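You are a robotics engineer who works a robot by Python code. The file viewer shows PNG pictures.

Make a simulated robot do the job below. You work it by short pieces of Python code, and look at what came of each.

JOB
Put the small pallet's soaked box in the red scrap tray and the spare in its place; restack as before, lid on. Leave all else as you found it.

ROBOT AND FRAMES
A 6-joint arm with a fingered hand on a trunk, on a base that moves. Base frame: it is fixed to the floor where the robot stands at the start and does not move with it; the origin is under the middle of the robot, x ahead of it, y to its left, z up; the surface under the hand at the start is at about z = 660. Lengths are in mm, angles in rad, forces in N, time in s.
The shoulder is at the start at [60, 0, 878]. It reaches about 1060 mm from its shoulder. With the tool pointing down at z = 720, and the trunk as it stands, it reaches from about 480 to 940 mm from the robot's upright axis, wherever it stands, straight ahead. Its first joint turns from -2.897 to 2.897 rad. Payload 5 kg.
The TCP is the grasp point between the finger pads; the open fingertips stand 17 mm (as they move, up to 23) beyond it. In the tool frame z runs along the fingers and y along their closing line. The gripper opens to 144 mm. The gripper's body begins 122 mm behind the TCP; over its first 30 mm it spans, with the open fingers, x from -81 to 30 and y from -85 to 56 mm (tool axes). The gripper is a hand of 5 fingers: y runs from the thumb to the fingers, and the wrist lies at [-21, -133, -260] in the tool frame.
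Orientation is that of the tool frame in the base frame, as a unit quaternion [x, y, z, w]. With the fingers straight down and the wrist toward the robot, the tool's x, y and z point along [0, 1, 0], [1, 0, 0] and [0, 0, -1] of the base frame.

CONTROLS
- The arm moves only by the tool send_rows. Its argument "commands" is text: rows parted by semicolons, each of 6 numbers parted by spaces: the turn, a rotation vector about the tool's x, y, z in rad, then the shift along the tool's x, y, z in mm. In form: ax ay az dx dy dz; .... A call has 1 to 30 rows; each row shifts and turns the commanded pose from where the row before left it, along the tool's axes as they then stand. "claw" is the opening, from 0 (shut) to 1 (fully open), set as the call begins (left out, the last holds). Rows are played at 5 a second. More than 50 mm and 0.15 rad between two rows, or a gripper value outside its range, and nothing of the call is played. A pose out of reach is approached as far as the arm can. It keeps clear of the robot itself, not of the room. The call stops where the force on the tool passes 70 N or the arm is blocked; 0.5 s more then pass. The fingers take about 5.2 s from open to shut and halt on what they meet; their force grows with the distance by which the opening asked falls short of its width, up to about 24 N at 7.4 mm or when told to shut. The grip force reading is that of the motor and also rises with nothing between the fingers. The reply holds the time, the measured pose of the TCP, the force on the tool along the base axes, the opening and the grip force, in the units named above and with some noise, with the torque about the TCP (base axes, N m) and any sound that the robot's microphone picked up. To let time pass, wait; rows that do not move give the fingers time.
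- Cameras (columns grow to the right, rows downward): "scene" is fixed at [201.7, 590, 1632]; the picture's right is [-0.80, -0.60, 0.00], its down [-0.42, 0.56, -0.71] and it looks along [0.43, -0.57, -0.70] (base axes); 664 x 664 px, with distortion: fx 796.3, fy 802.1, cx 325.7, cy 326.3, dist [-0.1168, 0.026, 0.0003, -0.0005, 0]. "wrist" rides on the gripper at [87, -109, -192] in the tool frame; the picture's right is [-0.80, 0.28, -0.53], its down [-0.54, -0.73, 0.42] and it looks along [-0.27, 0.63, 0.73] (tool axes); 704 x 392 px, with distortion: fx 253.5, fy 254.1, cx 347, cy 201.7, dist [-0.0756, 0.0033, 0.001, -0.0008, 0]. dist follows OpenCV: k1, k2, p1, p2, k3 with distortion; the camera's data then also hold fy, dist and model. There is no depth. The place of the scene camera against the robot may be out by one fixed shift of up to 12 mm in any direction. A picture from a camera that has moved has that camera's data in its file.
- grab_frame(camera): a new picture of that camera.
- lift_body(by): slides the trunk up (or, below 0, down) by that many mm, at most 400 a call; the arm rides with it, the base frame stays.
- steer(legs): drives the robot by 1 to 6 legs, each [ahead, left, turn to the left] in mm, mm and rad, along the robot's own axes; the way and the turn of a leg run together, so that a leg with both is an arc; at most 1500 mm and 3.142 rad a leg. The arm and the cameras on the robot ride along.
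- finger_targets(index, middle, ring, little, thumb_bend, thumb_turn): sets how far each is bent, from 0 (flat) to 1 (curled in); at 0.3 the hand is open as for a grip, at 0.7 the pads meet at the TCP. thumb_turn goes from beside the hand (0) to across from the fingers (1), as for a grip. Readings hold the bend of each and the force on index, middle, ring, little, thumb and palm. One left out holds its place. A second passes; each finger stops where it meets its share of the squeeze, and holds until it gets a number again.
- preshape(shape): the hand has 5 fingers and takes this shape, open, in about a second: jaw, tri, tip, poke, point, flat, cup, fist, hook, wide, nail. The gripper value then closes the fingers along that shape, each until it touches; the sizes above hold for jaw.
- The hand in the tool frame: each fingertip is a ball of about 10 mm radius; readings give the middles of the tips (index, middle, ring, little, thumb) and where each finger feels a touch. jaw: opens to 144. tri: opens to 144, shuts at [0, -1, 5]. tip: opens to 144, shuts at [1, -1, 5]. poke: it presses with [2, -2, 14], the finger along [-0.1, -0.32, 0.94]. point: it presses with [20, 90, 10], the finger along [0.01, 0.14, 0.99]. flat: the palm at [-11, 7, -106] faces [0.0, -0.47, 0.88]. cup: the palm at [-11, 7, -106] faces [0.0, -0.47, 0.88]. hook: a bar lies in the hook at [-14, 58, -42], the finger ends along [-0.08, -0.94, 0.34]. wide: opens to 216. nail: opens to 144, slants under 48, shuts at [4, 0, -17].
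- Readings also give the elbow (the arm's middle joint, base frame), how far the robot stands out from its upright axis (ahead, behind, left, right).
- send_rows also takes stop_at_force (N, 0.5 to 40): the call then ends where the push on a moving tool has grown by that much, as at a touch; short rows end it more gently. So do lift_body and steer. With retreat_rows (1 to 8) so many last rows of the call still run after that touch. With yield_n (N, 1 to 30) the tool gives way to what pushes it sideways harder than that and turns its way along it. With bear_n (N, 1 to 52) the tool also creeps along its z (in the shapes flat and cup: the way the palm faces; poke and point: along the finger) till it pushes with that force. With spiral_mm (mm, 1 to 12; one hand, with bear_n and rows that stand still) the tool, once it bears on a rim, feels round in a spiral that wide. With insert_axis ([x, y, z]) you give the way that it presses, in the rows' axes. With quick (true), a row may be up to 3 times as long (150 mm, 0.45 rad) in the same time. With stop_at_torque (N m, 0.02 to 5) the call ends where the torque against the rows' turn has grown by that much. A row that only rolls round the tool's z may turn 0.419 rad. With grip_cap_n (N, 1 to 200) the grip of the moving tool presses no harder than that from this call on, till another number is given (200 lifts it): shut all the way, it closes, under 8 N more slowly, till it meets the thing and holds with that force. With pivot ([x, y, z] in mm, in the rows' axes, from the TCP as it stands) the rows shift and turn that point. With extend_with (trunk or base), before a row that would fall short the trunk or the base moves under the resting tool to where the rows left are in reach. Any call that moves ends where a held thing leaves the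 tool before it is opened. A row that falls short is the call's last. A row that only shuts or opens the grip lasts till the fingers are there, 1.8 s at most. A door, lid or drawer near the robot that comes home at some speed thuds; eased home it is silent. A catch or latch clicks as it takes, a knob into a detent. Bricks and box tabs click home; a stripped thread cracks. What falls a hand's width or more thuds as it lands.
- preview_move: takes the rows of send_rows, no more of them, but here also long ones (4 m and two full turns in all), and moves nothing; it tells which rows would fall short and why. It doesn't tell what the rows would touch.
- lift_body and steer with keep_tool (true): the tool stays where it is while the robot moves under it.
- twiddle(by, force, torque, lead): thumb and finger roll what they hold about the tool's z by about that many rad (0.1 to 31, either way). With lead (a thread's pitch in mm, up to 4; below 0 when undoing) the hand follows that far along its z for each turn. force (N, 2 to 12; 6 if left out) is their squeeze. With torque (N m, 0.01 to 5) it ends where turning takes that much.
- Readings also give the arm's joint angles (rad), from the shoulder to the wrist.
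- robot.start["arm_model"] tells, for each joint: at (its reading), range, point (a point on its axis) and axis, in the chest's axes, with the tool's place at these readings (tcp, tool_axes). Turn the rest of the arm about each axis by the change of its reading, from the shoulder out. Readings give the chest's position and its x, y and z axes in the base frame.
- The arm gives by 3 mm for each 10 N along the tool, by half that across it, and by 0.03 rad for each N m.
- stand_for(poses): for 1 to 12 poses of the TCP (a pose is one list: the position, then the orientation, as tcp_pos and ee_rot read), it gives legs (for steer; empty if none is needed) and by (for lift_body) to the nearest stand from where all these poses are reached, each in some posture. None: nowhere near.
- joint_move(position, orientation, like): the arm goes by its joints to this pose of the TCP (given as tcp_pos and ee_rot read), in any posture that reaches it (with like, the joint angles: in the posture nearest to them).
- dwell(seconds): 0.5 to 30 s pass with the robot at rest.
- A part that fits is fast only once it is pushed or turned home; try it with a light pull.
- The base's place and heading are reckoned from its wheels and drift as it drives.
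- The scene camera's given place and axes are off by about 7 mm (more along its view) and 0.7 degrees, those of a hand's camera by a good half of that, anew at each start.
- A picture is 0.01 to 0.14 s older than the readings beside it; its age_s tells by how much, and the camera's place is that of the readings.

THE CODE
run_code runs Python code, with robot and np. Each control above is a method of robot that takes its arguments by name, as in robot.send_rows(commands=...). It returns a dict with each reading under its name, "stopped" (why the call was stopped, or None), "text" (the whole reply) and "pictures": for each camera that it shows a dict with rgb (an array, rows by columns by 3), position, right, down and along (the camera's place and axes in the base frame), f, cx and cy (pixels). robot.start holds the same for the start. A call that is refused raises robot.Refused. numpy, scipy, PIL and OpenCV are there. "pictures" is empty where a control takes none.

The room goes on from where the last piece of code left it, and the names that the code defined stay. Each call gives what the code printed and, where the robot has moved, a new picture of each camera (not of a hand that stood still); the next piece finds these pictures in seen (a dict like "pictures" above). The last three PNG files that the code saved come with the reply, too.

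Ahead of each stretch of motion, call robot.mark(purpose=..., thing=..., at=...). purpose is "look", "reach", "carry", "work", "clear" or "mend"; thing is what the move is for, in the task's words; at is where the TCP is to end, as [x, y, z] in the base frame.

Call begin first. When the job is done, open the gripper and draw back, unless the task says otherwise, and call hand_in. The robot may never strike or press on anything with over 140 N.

Request:
begin()

```text
The code runs in /workdir/runs/start0.
time_s: 0.0
tcp_pos: [457.0, -286.9, 852.0]
ee_rot: [0.707, 0.708, 0.0, 0.0]
force: [-0.2, -0.5, -0.4]
moment: [-0.01, 0.03, 0.0]
finger_gap: 143.9
grip_force: 0.0
shape: jaw
bend: [0.3, 0.3, 0.3, 0.3, 0.3, 0.97]
finger forces: [0.0, 0.1, 0.0, 0.0, 0.0, 0.0]
fingertips: [[8.4, 80.9, 4.8], [-15.6, 82.1, 5.4], [-39.1, 82.7, 0.9], [-61.3, 80.2, -26.4], [0.0, -83.4, 2.5]]
joint angles: [0.862, -0.08, 0.0, 2.047, 0.401, 0.979, -1.492]
elbow: [65.8, -9.3, 1232.0]
trunk travel left (down, up): [-287.0, 303.0]
robot x, y, heading: [0.2, -4.6, -0.005]
stands out: [564.0, 319.0, 319.0, 375.0]
chest position: [-0.3, -1.4, 877.8]
chest axes: [[1.0, 0.0, -0.0004], [0.0, 1.0, 0.0003], [0.0004, -0.0003, 1.0]]
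at 0 s; pictures: scene, wrist
```

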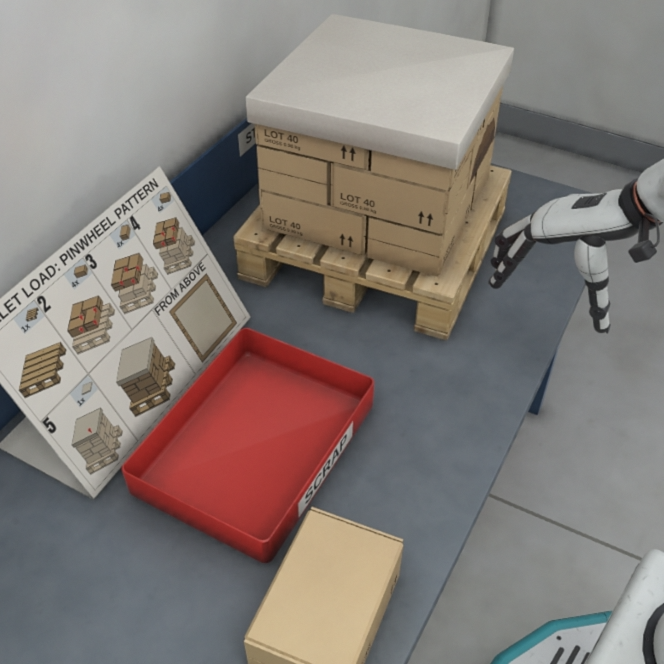

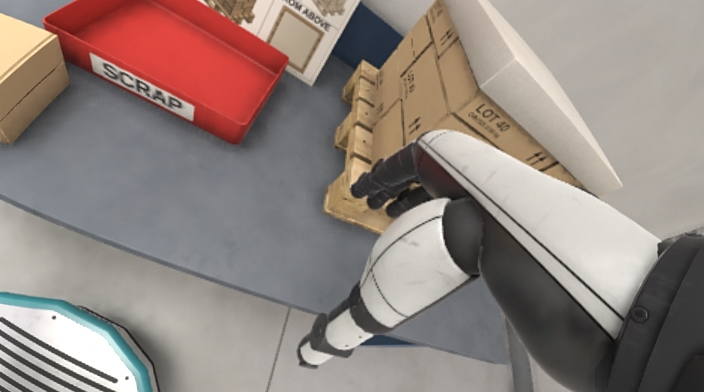

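```python
import cv2, json
from PIL import Image
print(robot.start.keys())
for k,v in robot.start.items():
    if k not in('pictures','text'): print(k,v)
for c,p in robot.start['pictures'].items():
    print(c,{k:v for k,v in p.items() if k!='rgb'})
S0=robot.start['pictures']['scene']; W0=robot.start['pictures']['wrist']
def crop(p,x0,y0,x1,y1,s,name):
    im=Image.fromarray(p['rgb'] if isinstance(p,dict) else p).crop((x0,y0,x1,y1)).resize((int((x1-x0)*s),int((y1-y0)*s)),Image.BICUBIC); im.save(name)
crop(S0,220,0,540,350,4,'a.png')
crop(S0,0,150,270,510,4,'b.png')
crop(W0,300,0,650,260,4,'c.png')
```

```text
dict_keys(['stopped', 'text', 'time_s', 'tcp_pos', 'ee_rot', 'force', 'moment', 'finger_gap', 'grip_force', 'shape', 'bend', 'finger forces', 'fingertips', 'joint angles', 'elbow', 'trunk travel left (down, up)', 'robot x, y, heading', 'stands out', 'chest position', 'chest axes', 'pictures', 'arm_model'])
stopped None
time_s 0.0
tcp_pos [457.0, -286.9, 852.0]
ee_rot [0.707, 0.708, 0.0, 0.0]
force [-0.2, -0.5, -0.4]
moment [-0.01, 0.03, 0.0]
finger_gap 143.9
grip_force 0.0
shape jaw
bend [0.3, 0.3, 0.3, 0.3, 0.3, 0.97]
finger forces [0.0, 0.1, 0.0, 0.0, 0.0, 0.0]
fingertips [[8.4, 80.9, 4.8], [-15.6, 82.1, 5.4], [-39.1, 82.7, 0.9], [-61.3, 80.2, -26.4], [0.0, -83.4, 2.5]]
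joint angles [0.862, -0.08, 0.0, 2.047, 0.401, 0.979, -1.492]
elbow [65.8, -9.3, 1232.0]
trunk travel left (down, up) [-287.0, 303.0]
robot x, y, heading [0.2, -4.6, -0.005]
stands out [564.0, 319.0, 319.0, 375.0]
chest position [-0.3, -1.4, 877.8]
chest axes [[1.0, 0.0, -0.0004], [0.0, 1.0, 0.0003], [0.0004, -0.0003, 1.0]]
arm_model {'at': [0.86289, -0.08098, 0.0, 2.04692, 0.40177, 0.97878, -1.49173], 'range': [[-2.86234, 2.86234], [-1.46608, 2.05949], [0.0, 0.0], [0.03491, 2.56563], [-2.86234, 2.86234], [-2.86234, 2.86234], [-3.00197, 3.00197]], 'point': [[59.8, 0.2, -171.4], [59.7, 0.3, 0.3], [54.1, 6.8, 106.0], [66.3, -7.5, 356.0], [154.9, -111.0, 341.7], [322.4, -306.7, 234.4], [364.5, -306.7, 178.5]], 'axis': [[0.0004, -0.0003, -1.0], [0.7597, 0.6502, 0.0001], [0.0, 0.0, 0.0], [0.7597, 0.6502, 0.0001], [0.6003, -0.7013, -0.3844], [0.9904, 0.0685, 0.1204], [0.6021, -0.0002, -0.7984]], 'slides': [False, False, False, False, False, False, False], 'tcp': [455.8, -285.5, -25.7], 'tool_axes': [[-0.0001, 1.0, -0.0004], [1.0, 0.0001, 0.0004], [0.0004, -0.0004, -1.0]]}
scene {'position': array([ 201.7,  590. , 1632. ]), 'right': array([-0.7969, -0.6041,  0.    ]), 'down': array([-0.4232,  0.5583, -0.7136]), 'along': array([ 0.4311, -0.5687, -0.7005]), 'f': 796.3, 'cx': 325.7, 'cy': 326.3, 'fy': 802.1, 'dist': array([-0.1168,  0.026 ,  0.0003, -0.0005,  0.    ]), 'model': 'radial', 'age_s': 0.031}
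wrist {'position': array([ 347.7, -199.7, 1042.2]), 'right': array([ 0.2831, -0.7977,  0.5325]), 'down': array([-0.7265, -0.5408, -0.424 ]), 'along': array([ 0.6262, -0.2668, -0.7326]), 'f': 253.5, 'cx': 347.0, 'cy': 201.7, 'fy': 254.1, 'dist': array([-0.0756,  0.0033,  0.001 , -0.0008,  0.    ]), 'model': 'radial', 'age_s': 0.048}
at 0 s; pictures: a.png, b.png, c.png
```

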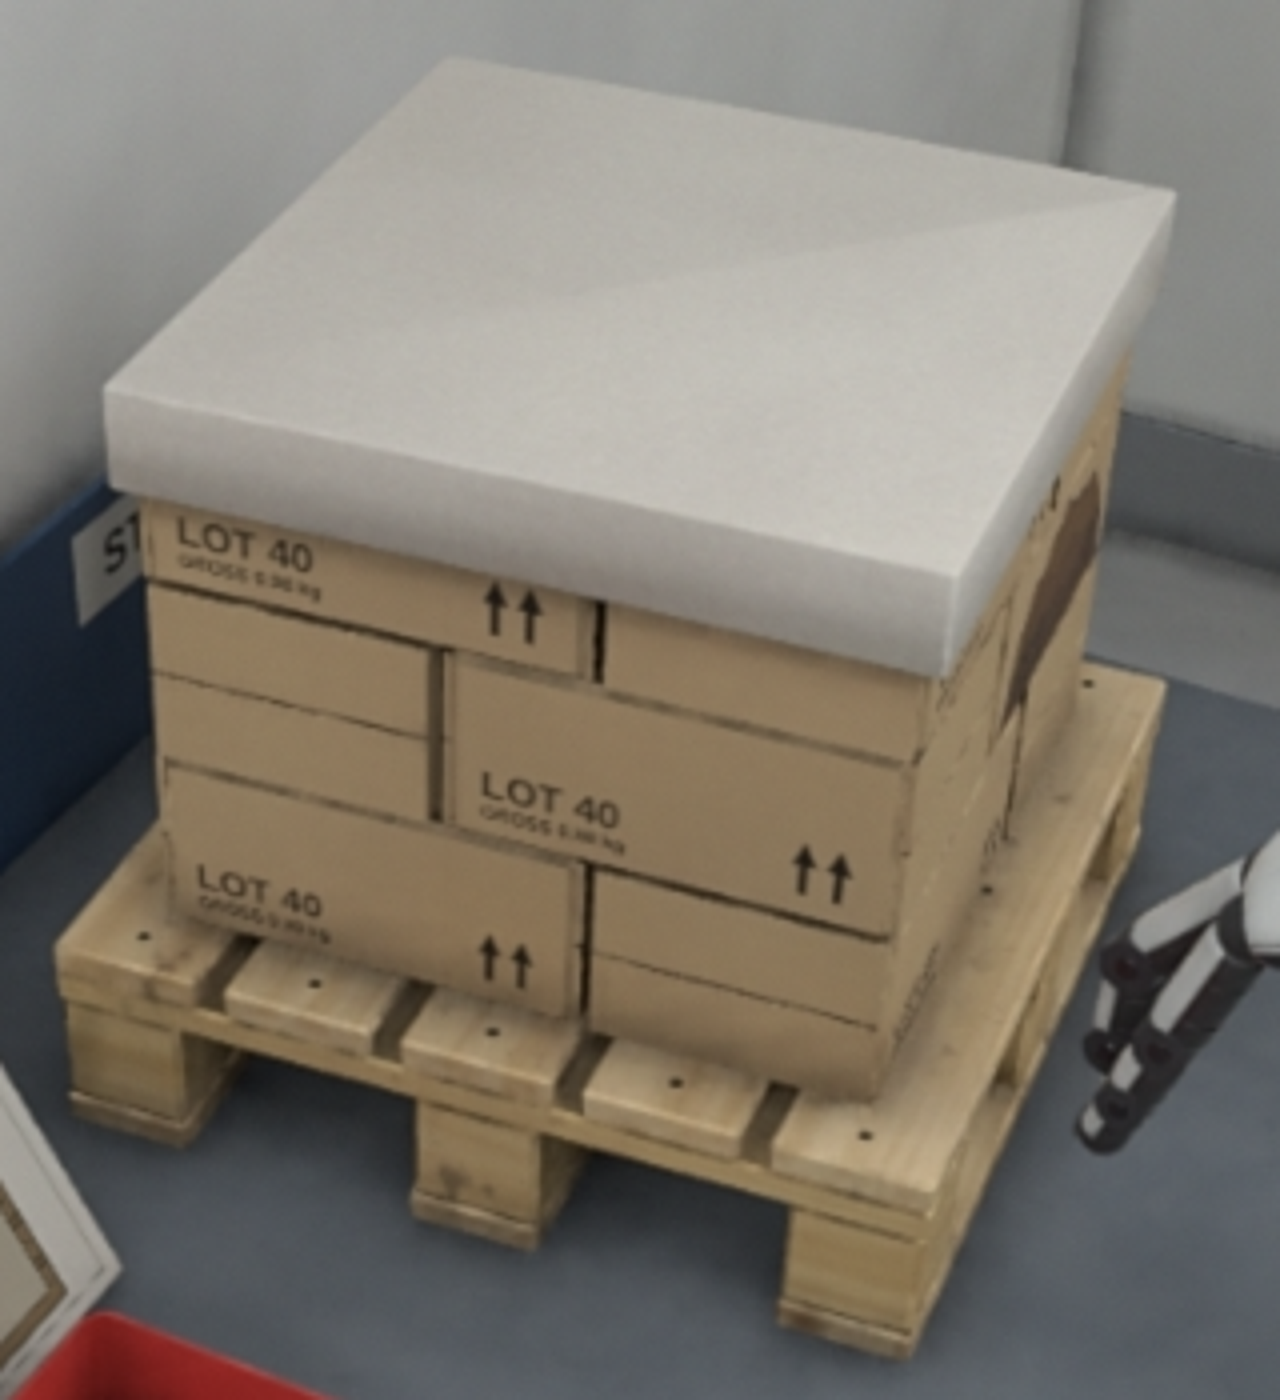

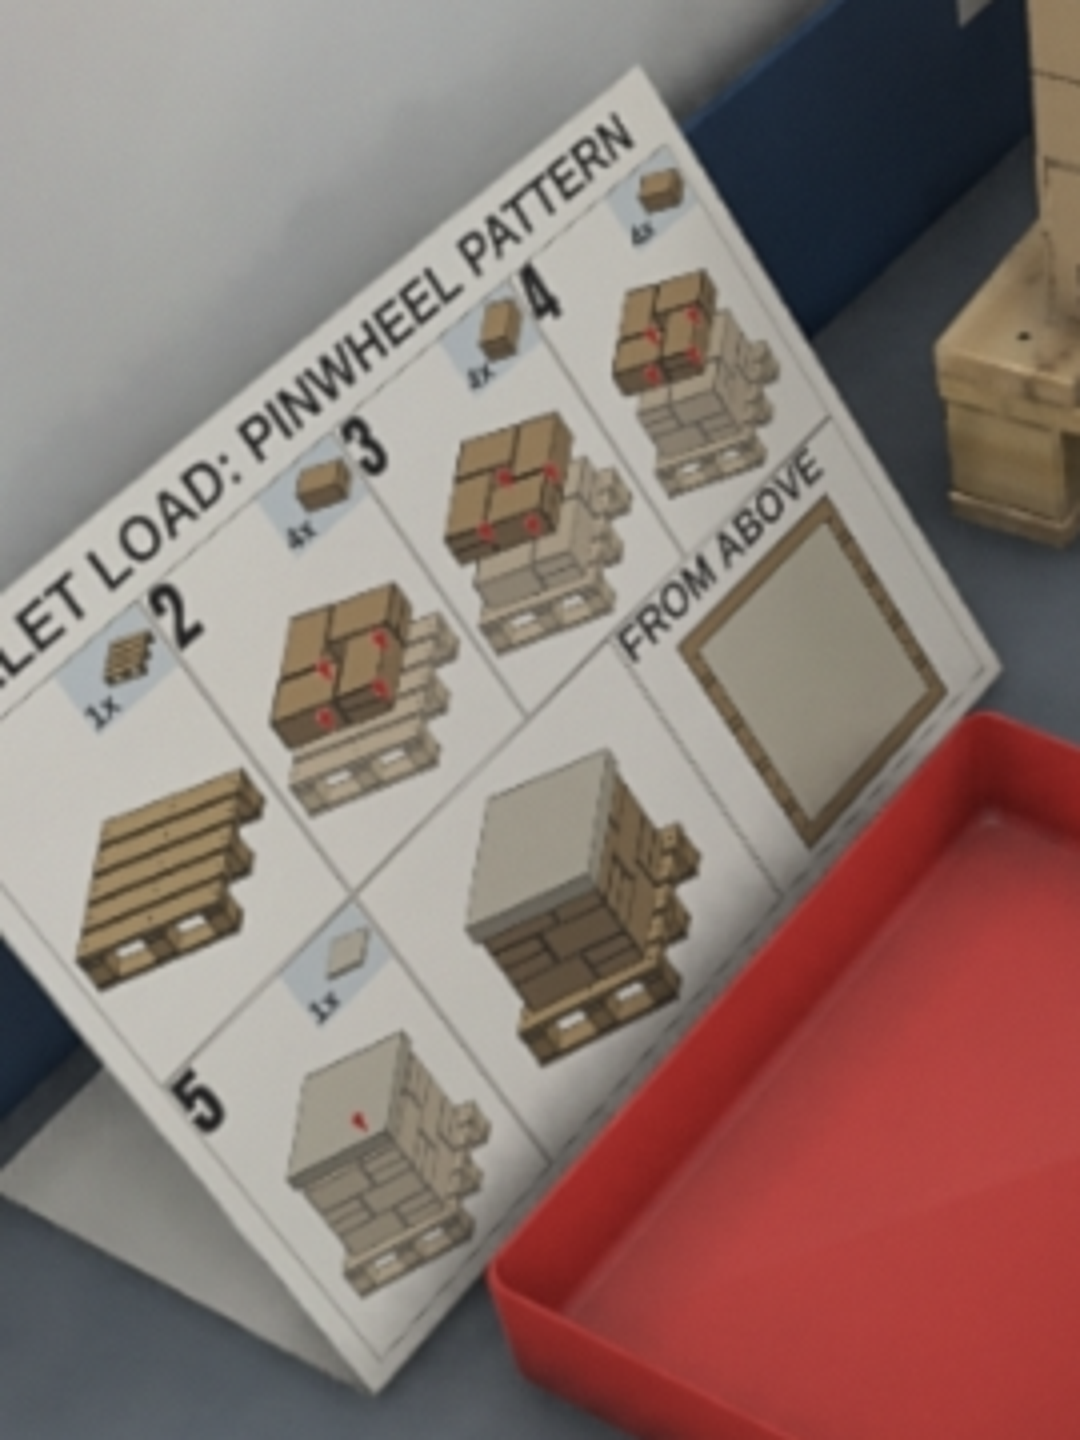

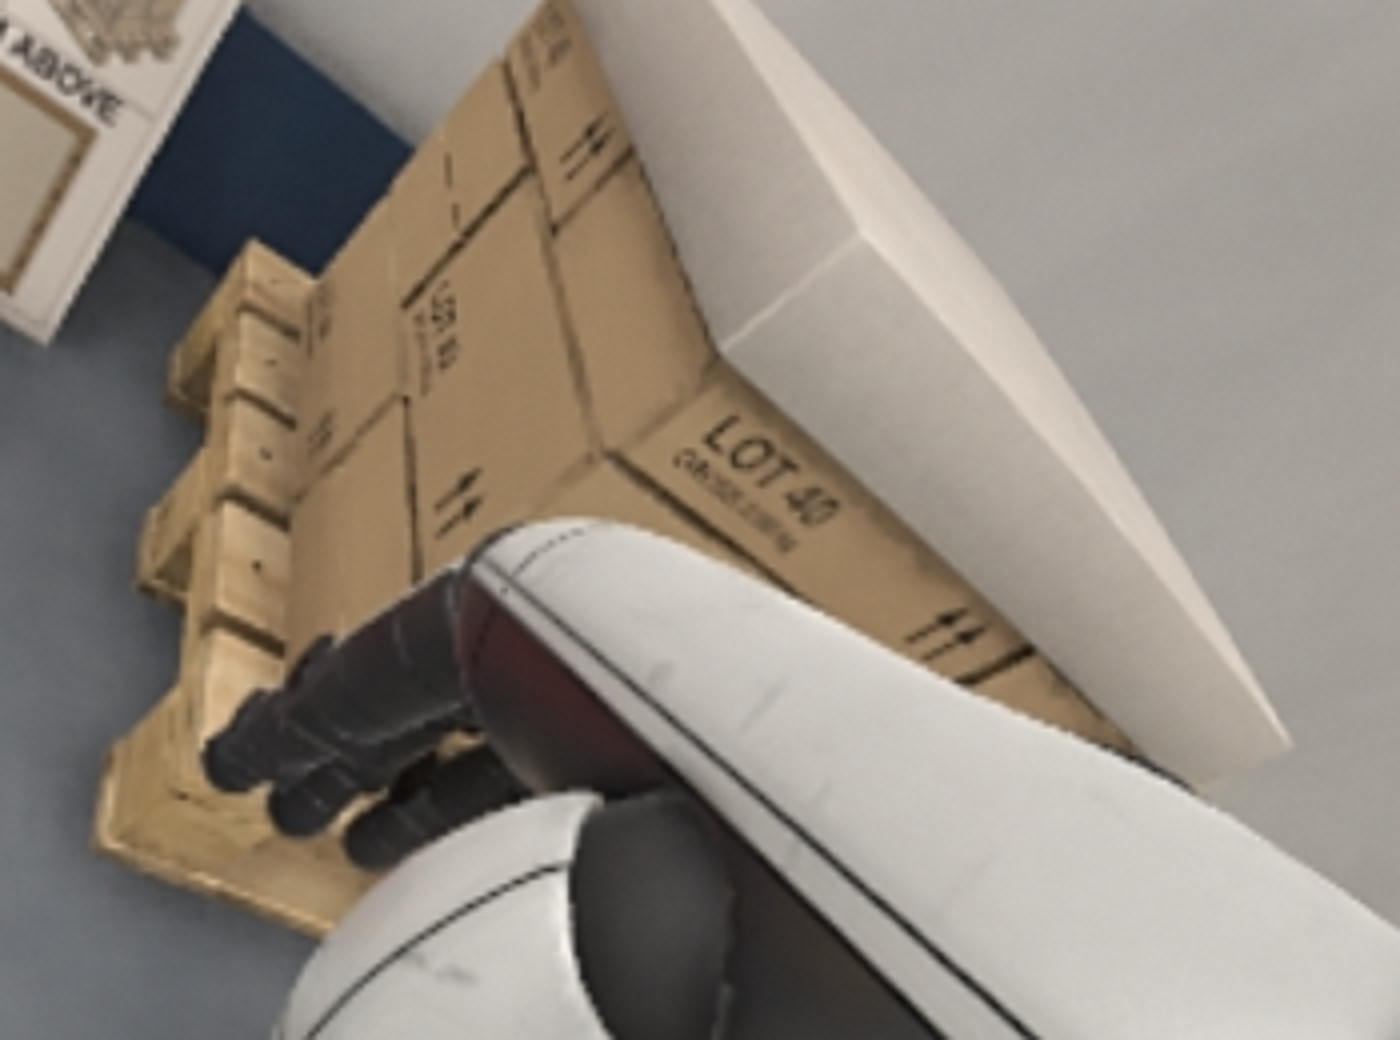

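```python
from scipy.spatial.transform import Rotation as Rot
np.set_printoptions(precision=1,suppress=True,linewidth=150)
def KD(p):
    return np.array([[p['f'],0,p['cx']],[0,p.get('fy',p['f']),p['cy']],[0,0,1.]]), np.array(p['dist'],float)
def RM(p): return np.array([p['right'],p['down'],p['along']],float)
def ray(p,u,v):
    K,D=KD(p)
    n=cv2.undistortPointsIter(np.array([[[u,v]]],float),K,D,None,None,(cv2.TERM_CRITERIA_COUNT|cv2.TERM_CRITERIA_EPS,100,1e-9))[0,0]
    d=RM(p).T@np.array([n[0],n[1],1.]); return np.array(p['position'],float),d/np.linalg.norm(d)
def onz(p,u,v,z):
    o,d=ray(p,u,v); return o+d*(z-o[2])/d[2]
def proj(p,X):
    K,D=KD(p); X=np.atleast_2d(np.array(X,float)); c=(X-np.array(p['position']))@RM(p).T
    return cv2.projectPoints(c,np.zeros(3),np.zeros(3),K,D)[0][:,0]
def tri(*obs):
    A=np.zeros((3,3));b=np.zeros(3);rs=[]
    for p,u,v in obs:
        o,d=ray(p,u,v);M=np.eye(3)-np.outer(d,d);A+=M;b+=M@o;rs.append((o,M))
    X=np.linalg.solve(A,b); return X,[round(float(np.linalg.norm(M@(X-o))),1) for o,M in rs]
a=lambda x,y:(220+(x+.5)/4-.5,(y+.5)/4-.5)
c=lambda x,y:(300+(x+.5)/4-.5,(y+.5)/4-.5)
for n,s,w in [('lid top near',(955,572),(862,234)),('lid bot near',(945,678),(722,353)),('lid top right',(1175,192),(1292,746)),
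 ('pallet top near',(932,1195),(112,745)),('pallet top left',(57,950),(252,240)),('L3/L2 corner',(915,762),(603,452)),('gap L3',(598,683),(553,233)),('gap L2 bottom',(436,822),(408,305)),('gap L1 top',(590,866),(405,398))]:
    print(n,tri((S0,*a(*s)),(W0,*c(*w))))
for n,s in [('foot near',(912,1357)),('foot left',(72,1118))]:
    print(n,onz(S0,*a(*s),660))
for n,s in [('table edge',(410,660)),('table edge',(490,495)),('table edge',(585,290)),('table r',(512,168)),('table r',(580,188)),('back',(200,232)),('back',(0,430))]:
    print(n,onz(S0,*s,660))
crop(S0,100,300,450,664,4,'a.png')
crop(W0,0,0,350,260,4,'b.png')
```

```text
lid top near (array([ 652.8, -322.3, 1019.6]), [1.1, 1.1])
lid bot near (array([ 650.7, -321.7,  976.6]), [0.1, 0.1])
lid top right (array([ 732.5, -652.6, 1022.5]), [0.6, 0.6])
pallet top near (array([ 594.3, -266.9,  775.2]), [11.5, 11.5])
pallet top left (array([1007.3, -202.9,  757.4]), [2.1, 2.1])
L3/L2 corner (array([ 661.4, -326.7,  931.3]), [0.7, 0.7])
gap L3 (array([ 785.5, -292.7,  935. ]), [0.2, 0.2])
gap L2 bottom (array([ 854.1, -279.3,  849.1]), [2.1, 2.1])
gap L1 top (array([ 787.9, -296.5,  844.1]), [0.4, 0.4])
foot near [ 614.2 -301.4  660. ]
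foot left [1005.2 -199.3  660. ]
table edge [361.4 205.8 660. ]
table edge [401.3 -67.1 660. ]
table edge [ 474.7 -565.3  660. ]
table r [ 771.2 -843.8  660. ]
table r [ 618.3 -867.   660. ]
back [1159.8 -260.   660. ]
back [1067.8  293.2  660. ]
at 0 s; pictures: a.png, b.png
```

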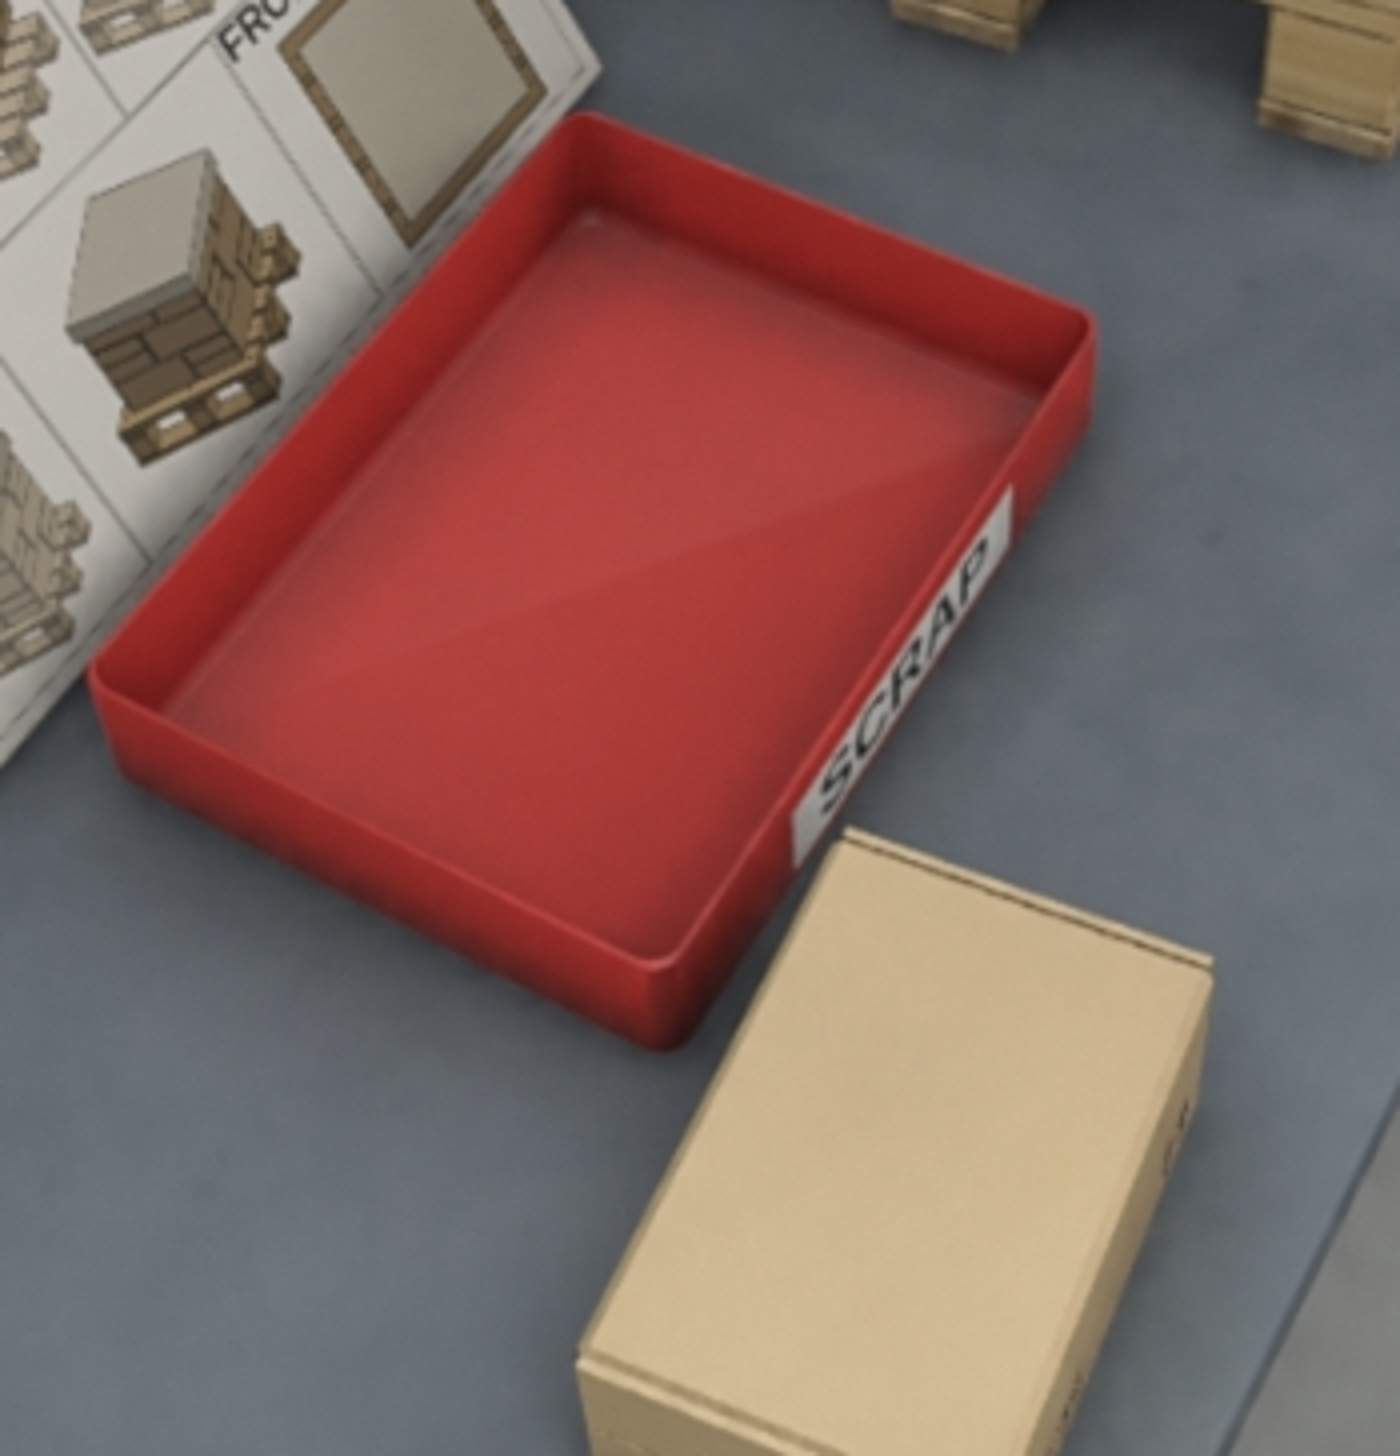

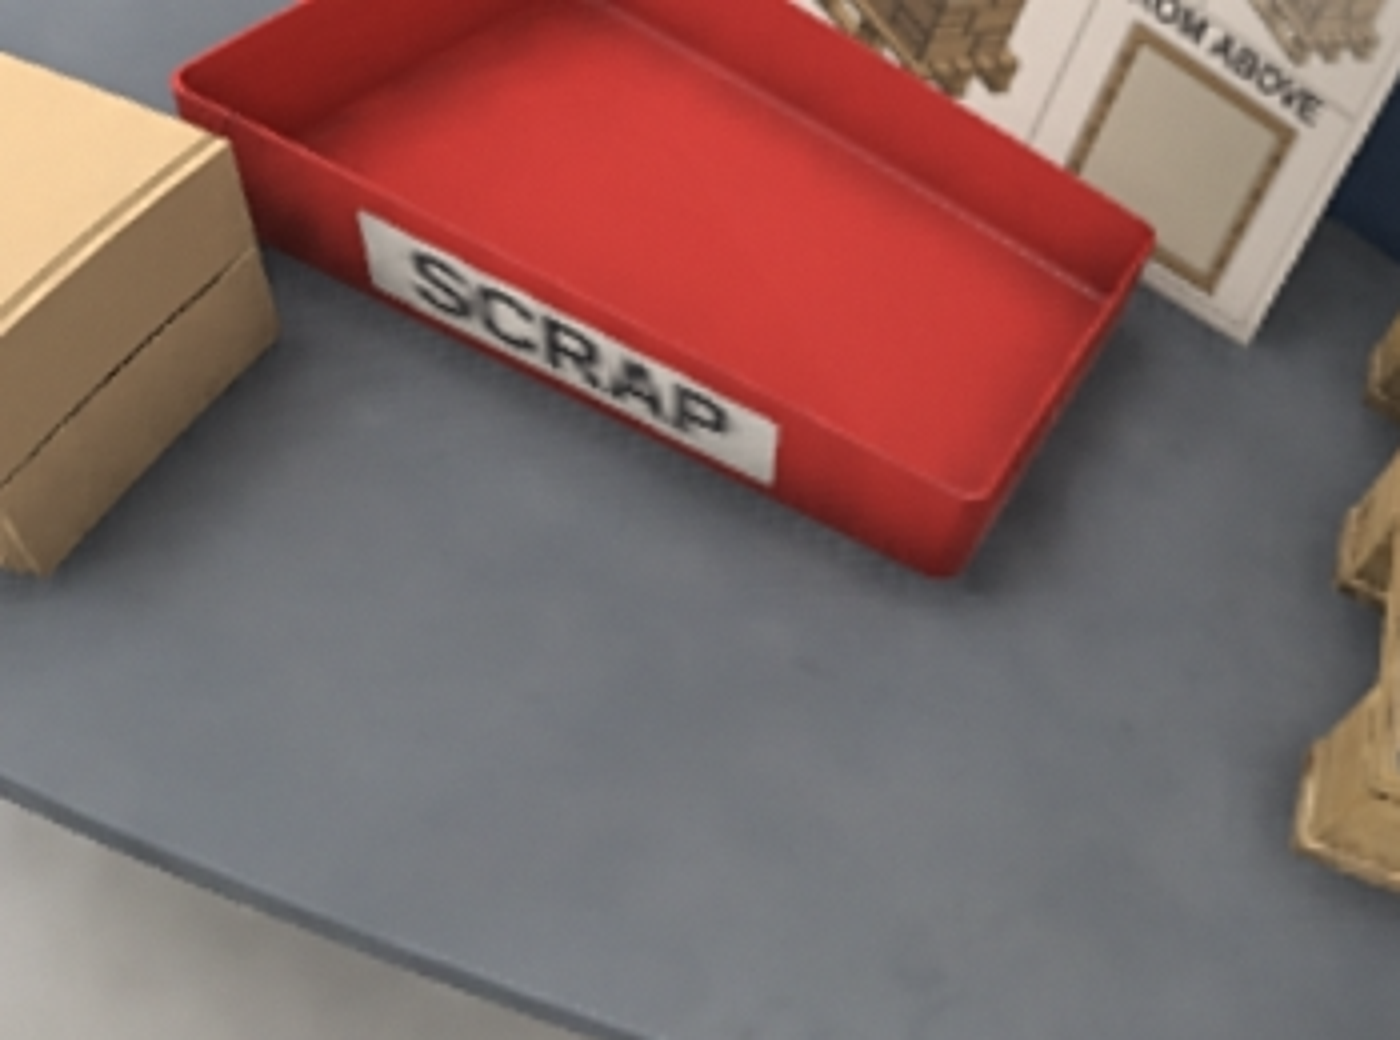

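```python
a2=lambda x,y:(100+(x+.5)/4-.5,300+(y+.5)/4-.5)
b2=lambda x,y:((x+.5)/4-.5,(y+.5)/4-.5)
print('spare',tri((S0,*a2(847,828)),(W0,*b2(228,143))))
print('tray',tri((S0,*a2(1093,315)),(W0,*b2(978,498))),tri((S0,*a2(585,112)),(W0,*b2(1155,235))),tri((S0,*a2(660,966)),(W0,*b2(175,80))))
print('label',tri((S0,*a2(1010,487)),(W0,*b2(775,426))),tri((S0,*a2(794,815)),(W0,*b2(360,211))))
print('sign',tri((S0,*a2(600,68)),(W0,*b2(1247,344))))
for z in (745,750):
  P=[onz(S0,*a2(*s),z) for s in [(847,828),(1212,958),(578,1362)]]
  print(P,np.linalg.norm(P[0]-P[1]),np.linalg.norm(P[0]-P[2]))
print(onz(W0,*b2(278,335),660),onz(W0,*b2(42,578),660))
P=[onz(S0,*a(*s),1020) for s in [(955,572),(1175,192),(449,58),(104,387)]]
print(P,[np.linalg.norm(P[i]-P[i-1]) for i in range(4)],[np.degrees(np.arctan2(*(P[i]-P[i-1])[1::-1])) for i in range(4)])
P=[onz(S0,*a(*s),757) for s in [(932,1195),(1166,682),(57,950)]];print(P)
def topview(p,z,name,x0=200,x1=1300,y0=-1000,y1=600,s=1.0,grid=100):
    xs=np.arange(x1,x0,-1/s);ys=np.arange(y1,y0,-1/s)
    X,Y=np.meshgrid(xs,ys,indexing='ij');Q=np.c_[X.ravel(),Y.ravel(),np.full(X.size,z)]
    cc=(Q-np.array(p['position']))@RM(p).T
    x=cc[:,0]/cc[:,2];y=cc[:,1]/cc[:,2];r2=x*x+y*y;K,D=KD(p)
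    k=1+D[0]*r2+D[1]*r2*r2
    u=K[0,0]*(x*k+2*D[2]*x*y+D[3]*(r2+2*x*x))+K[0,2];v=K[1,1]*(y*k+D[2]*(r2+2*y*y)+2*D[3]*x*y)+K[1,2]
    u[(cc[:,2]<=0)|(r2>5)]=-10
    im=cv2.remap(p['rgb'],u.reshape(X.shape).astype('f4'),v.reshape(X.shape).astype('f4'),cv2.INTER_CUBIC)
    ov=im.copy()
    for x in range(int(np.ceil(x0/grid)*grid),x1,grid):
        r=int((x1-x)*s);cv2.line(ov,(0,r),(im.shape[1],r),(0,255,255),1);cv2.putText(im,str(x),(2,r),0,.45,(255,255,0),1);cv2.putText(ov,str(x),(2,r),0,.45,(255,255,0),1)
    for y in range(int(np.ceil(y0/grid)*grid),y1,grid):
        r=int((y1-y)*s);cv2.line(ov,(r,0),(r,im.shape[0]),(0,255,255),1);cv2.putText(im,str(y),(r,12),0,.45,(255,255,0),1);cv2.putText(ov,str(y),(r,12),0,.45,(255,255,0),1)
    Image.fromarray(cv2.addWeighted(im,.7,ov,.3,0)).save(name)
topview(S0,660,'a.png',s=.8)
# average a few frames for a cleaner picture
def grab(cam,n=1):
    ps=[robot.grab_frame(camera=cam)['pictures'][cam] for i in range(n)]
    p=dict(ps[-1]);p['rgb']=np.mean([q['rgb'] for q in ps],0).round().astype('u1')
    for k in('position','right','down','along'): p[k]=np.mean([q[k] for q in ps],0)
    return p
S0a=grab('scene',6);W0a=grab('wrist',6)
crop(S0a,420,80,530,300,7,'b.png')
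crop(W0a,440,80,560,190,10,'c.png')
```

```text
spare (array([566.4, 141. , 736. ]), [0.9, 0.9])
tray (array([ 639.4, -107.4,  715.9]), [0.6, 0.6]) (array([868.9, -72.9, 716. ]), [0.9, 0.9]) (array([593.5, 206.7, 710.8]), [1.5, 1.5])
label (array([623. , -30.1, 701.3]), [1.3, 1.3]) (array([599.7, 129.1, 699.2]), [1.6, 1.6])
sign (array([ 922. , -137.6,  661.1]), [1.1, 1.1])
[array([561.7, 145.9, 745. ]), array([440.5, 114.3, 745. ]), array([512.8, 335.1, 745. ])] 125.24618308936108 195.4143636908702
[array([559.7, 148.4, 750. ]), array([439.2, 117. , 750. ]), array([511.1, 336.5, 750. ])] 124.54017303812451 194.31281710862172
[562.7 134.1 660. ] [444.3 103.7 660. ]
[array([ 653. , -323.7, 1020. ]), array([ 734.6, -658.6, 1020. ]), array([1069.9, -574.7, 1020. ]), array([ 988.6, -239.5, 1020. ])] [np.float64(345.97944598165515), np.float64(344.6763374711624), np.float64(345.64553039073076), np.float64(344.8769987017874)] [np.float64(-165.90997893411358), np.float64(-76.30640156929589), np.float64(14.0571673728271), np.float64(103.63834340793069)]
[array([ 614.1, -297. ,  757. ]), array([ 712.3, -692.8,  757. ]), array([1005.6, -200.7,  757. ])]
at 0 s; pictures: a.png, b.png, c.png
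```

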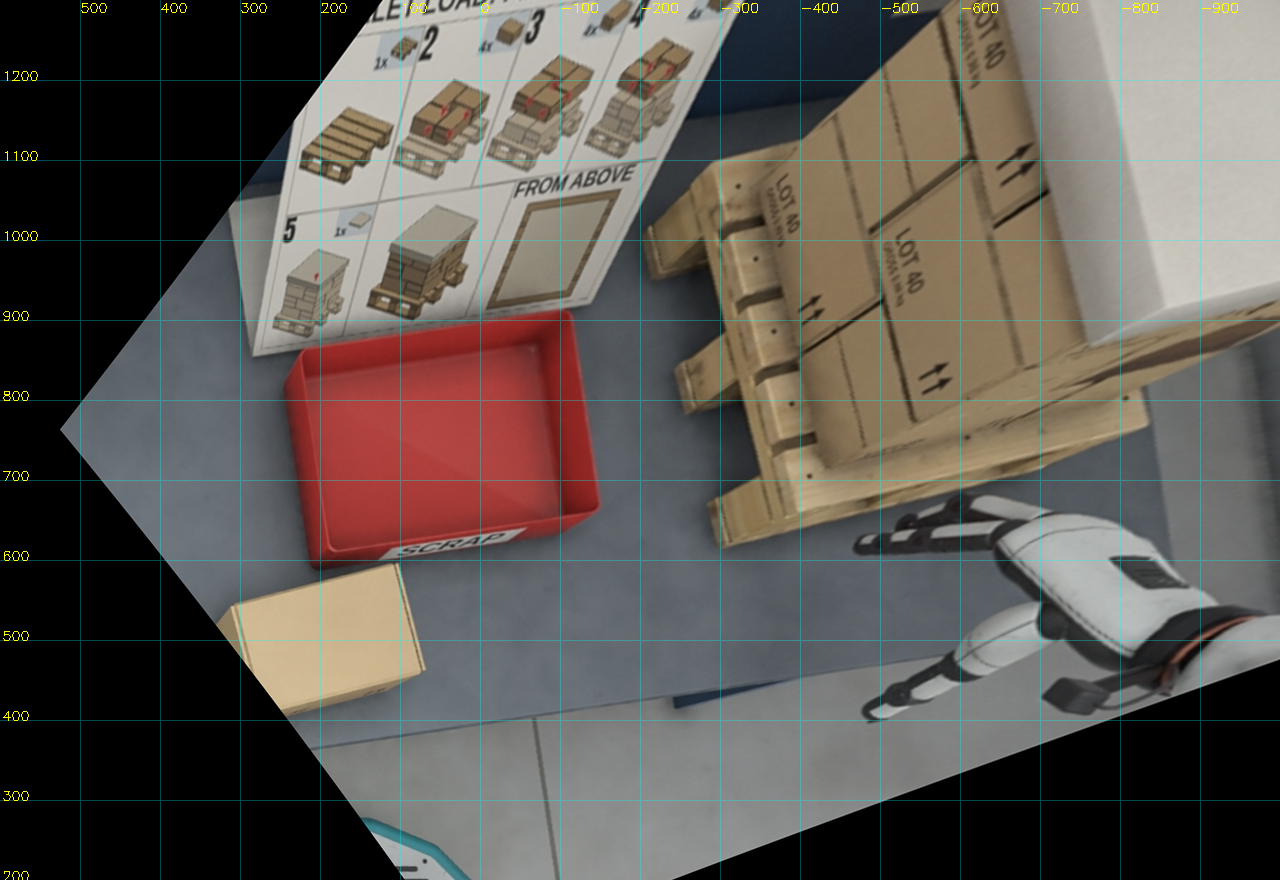

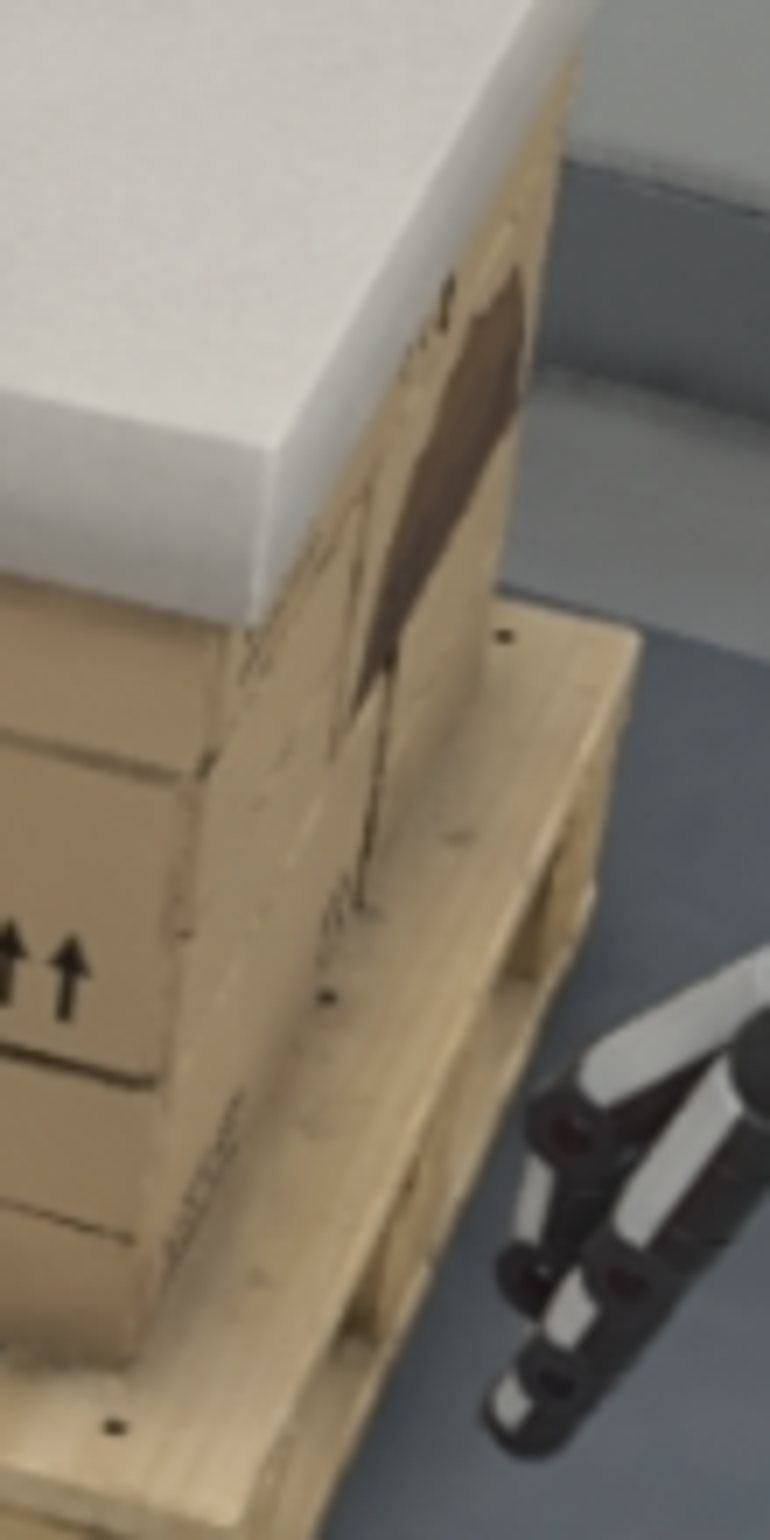

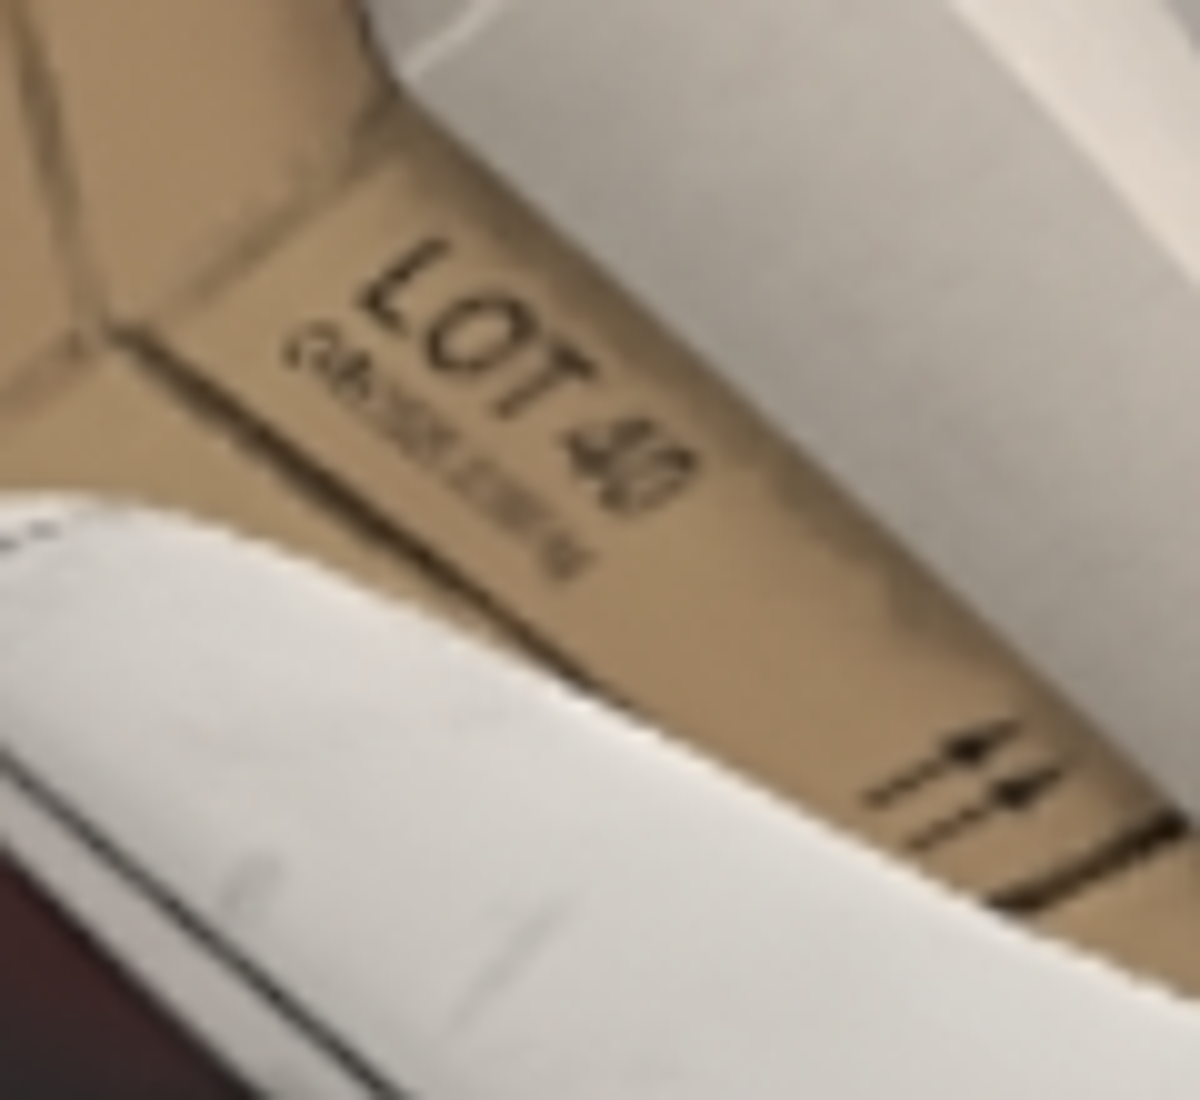

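```python
def rect(p,O,ex,ey,w,h,s,name=None,grid=None):
    # O = top-left 3D point; ex right, ey down
    X,Y=np.meshgrid(np.arange(0,w,1/s),np.arange(0,h,1/s))
    Q=np.array(O)+X.reshape(-1,1)*np.array(ex)+Y.reshape(-1,1)*np.array(ey)
    cc=(Q-np.array(p['position']))@RM(p).T
    x=cc[:,0]/cc[:,2];y=cc[:,1]/cc[:,2];r2=x*x+y*y;K,D=KD(p);k=1+D[0]*r2+D[1]*r2*r2
    u=K[0,0]*(x*k+2*D[2]*x*y+D[3]*(r2+2*x*x))+K[0,2];v=K[1,1]*(y*k+D[2]*(r2+2*y*y)+2*D[3]*x*y)+K[1,2]
    u[(cc[:,2]<=0)|(r2>5)]=-10
    im=cv2.remap(p['rgb'],u.reshape(X.shape).astype('f4'),v.reshape(X.shape).astype('f4'),cv2.INTER_CUBIC)
    if name: Image.fromarray(im).save(name)
    return im
th=np.radians(13.9);U=np.array([np.cos(th),np.sin(th),0]);V=np.array([-np.sin(th),np.cos(th),0]);Z=np.array([0,0,1.]);PC=np.array([861.5,-449,0])
def PW(u,v,z): return PC+u*U+v*V+z*Z
i1=rect(S0a,PW(200,163,1040),-U,-Z,400,300,3.5,'a.png')
i2=rect(S0a,PW(-163,200,1040),-V,-Z,400,300,2)
i3=rect(W0a,PW(-163,200,1040),-V,-Z,400,300,2)
Image.fromarray(np.hstack([i2,i3])).save('b.png')
AM=robot.start['arm_model']
JI=[0,1,3,4,5,6]
Q0=np.array(AM['at'])[JI];JP=np.array(AM['point'])[JI];JA=np.array(AM['axis'])[JI];JA/=np.linalg.norm(JA,axis=1)[:,None];JR=np.array(AM['range'])[JI]
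T0p=np.array(AM['tcp']);T0R=np.array(AM['tool_axes']).T
def rodr(a,t):
    Kx=np.array([[0,-a[2],a[1]],[a[2],0,-a[0]],[-a[1],a[0],0]]);return np.eye(3)+np.sin(t)*Kx+(1-np.cos(t))*Kx@Kx
def fk(q):
    R=np.eye(3);t=np.zeros(3);P=[];A=[]
    for i in range(6):
        P.append(R@JP[i]+t);A.append(R@JA[i])
        Ri=rodr(JA[i],q[i]-Q0[i]);t=t+R@(JP[i]-Ri@JP[i]);R=R@Ri
    return R@T0p+t,R@T0R,np.array(P),np.array(A)
def ik(p,R,q0,it=60):
    q=np.array(q0,float)
    for k in range(it):
        pp,RR,P,A=fk(q);e=np.r_[p-pp,300*Rot.from_matrix(R@RR.T).as_rotvec()]
        if np.linalg.norm(e)<.2:break
        J=np.vstack([np.cross(A,pp-P).T,300*A.T])
        dq=np.linalg.solve(J.T@J+25*np.eye(6),J.T@e);m=np.abs(dq).max()
        if m>.3:dq*=.3/m
        q=np.clip(q+dq,JR[:,0],JR[:,1])
    pp,RR,P,A=fk(q);J=np.vstack([np.cross(A,pp-P).T,300*A.T])
    return q,np.linalg.norm(e),np.linalg.svd(J)[1][-1]
print(fk(Q0)[0],fk(np.zeros(6))[2])
crop(S0a,470,140,664,350,6,'c.png')
```

```text
[ 455.8 -285.5  -25.7] [[  59.8    0.2 -171.4]
 [  59.7    0.3    0.3]
 [  98.7    0.3  354. ]
 [  59.4    0.4  485.3]
 [  59.3    0.5  764.3]
 [  59.3    0.4  834.3]]
at 0 s; pictures: a.png, b.png, c.png
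```

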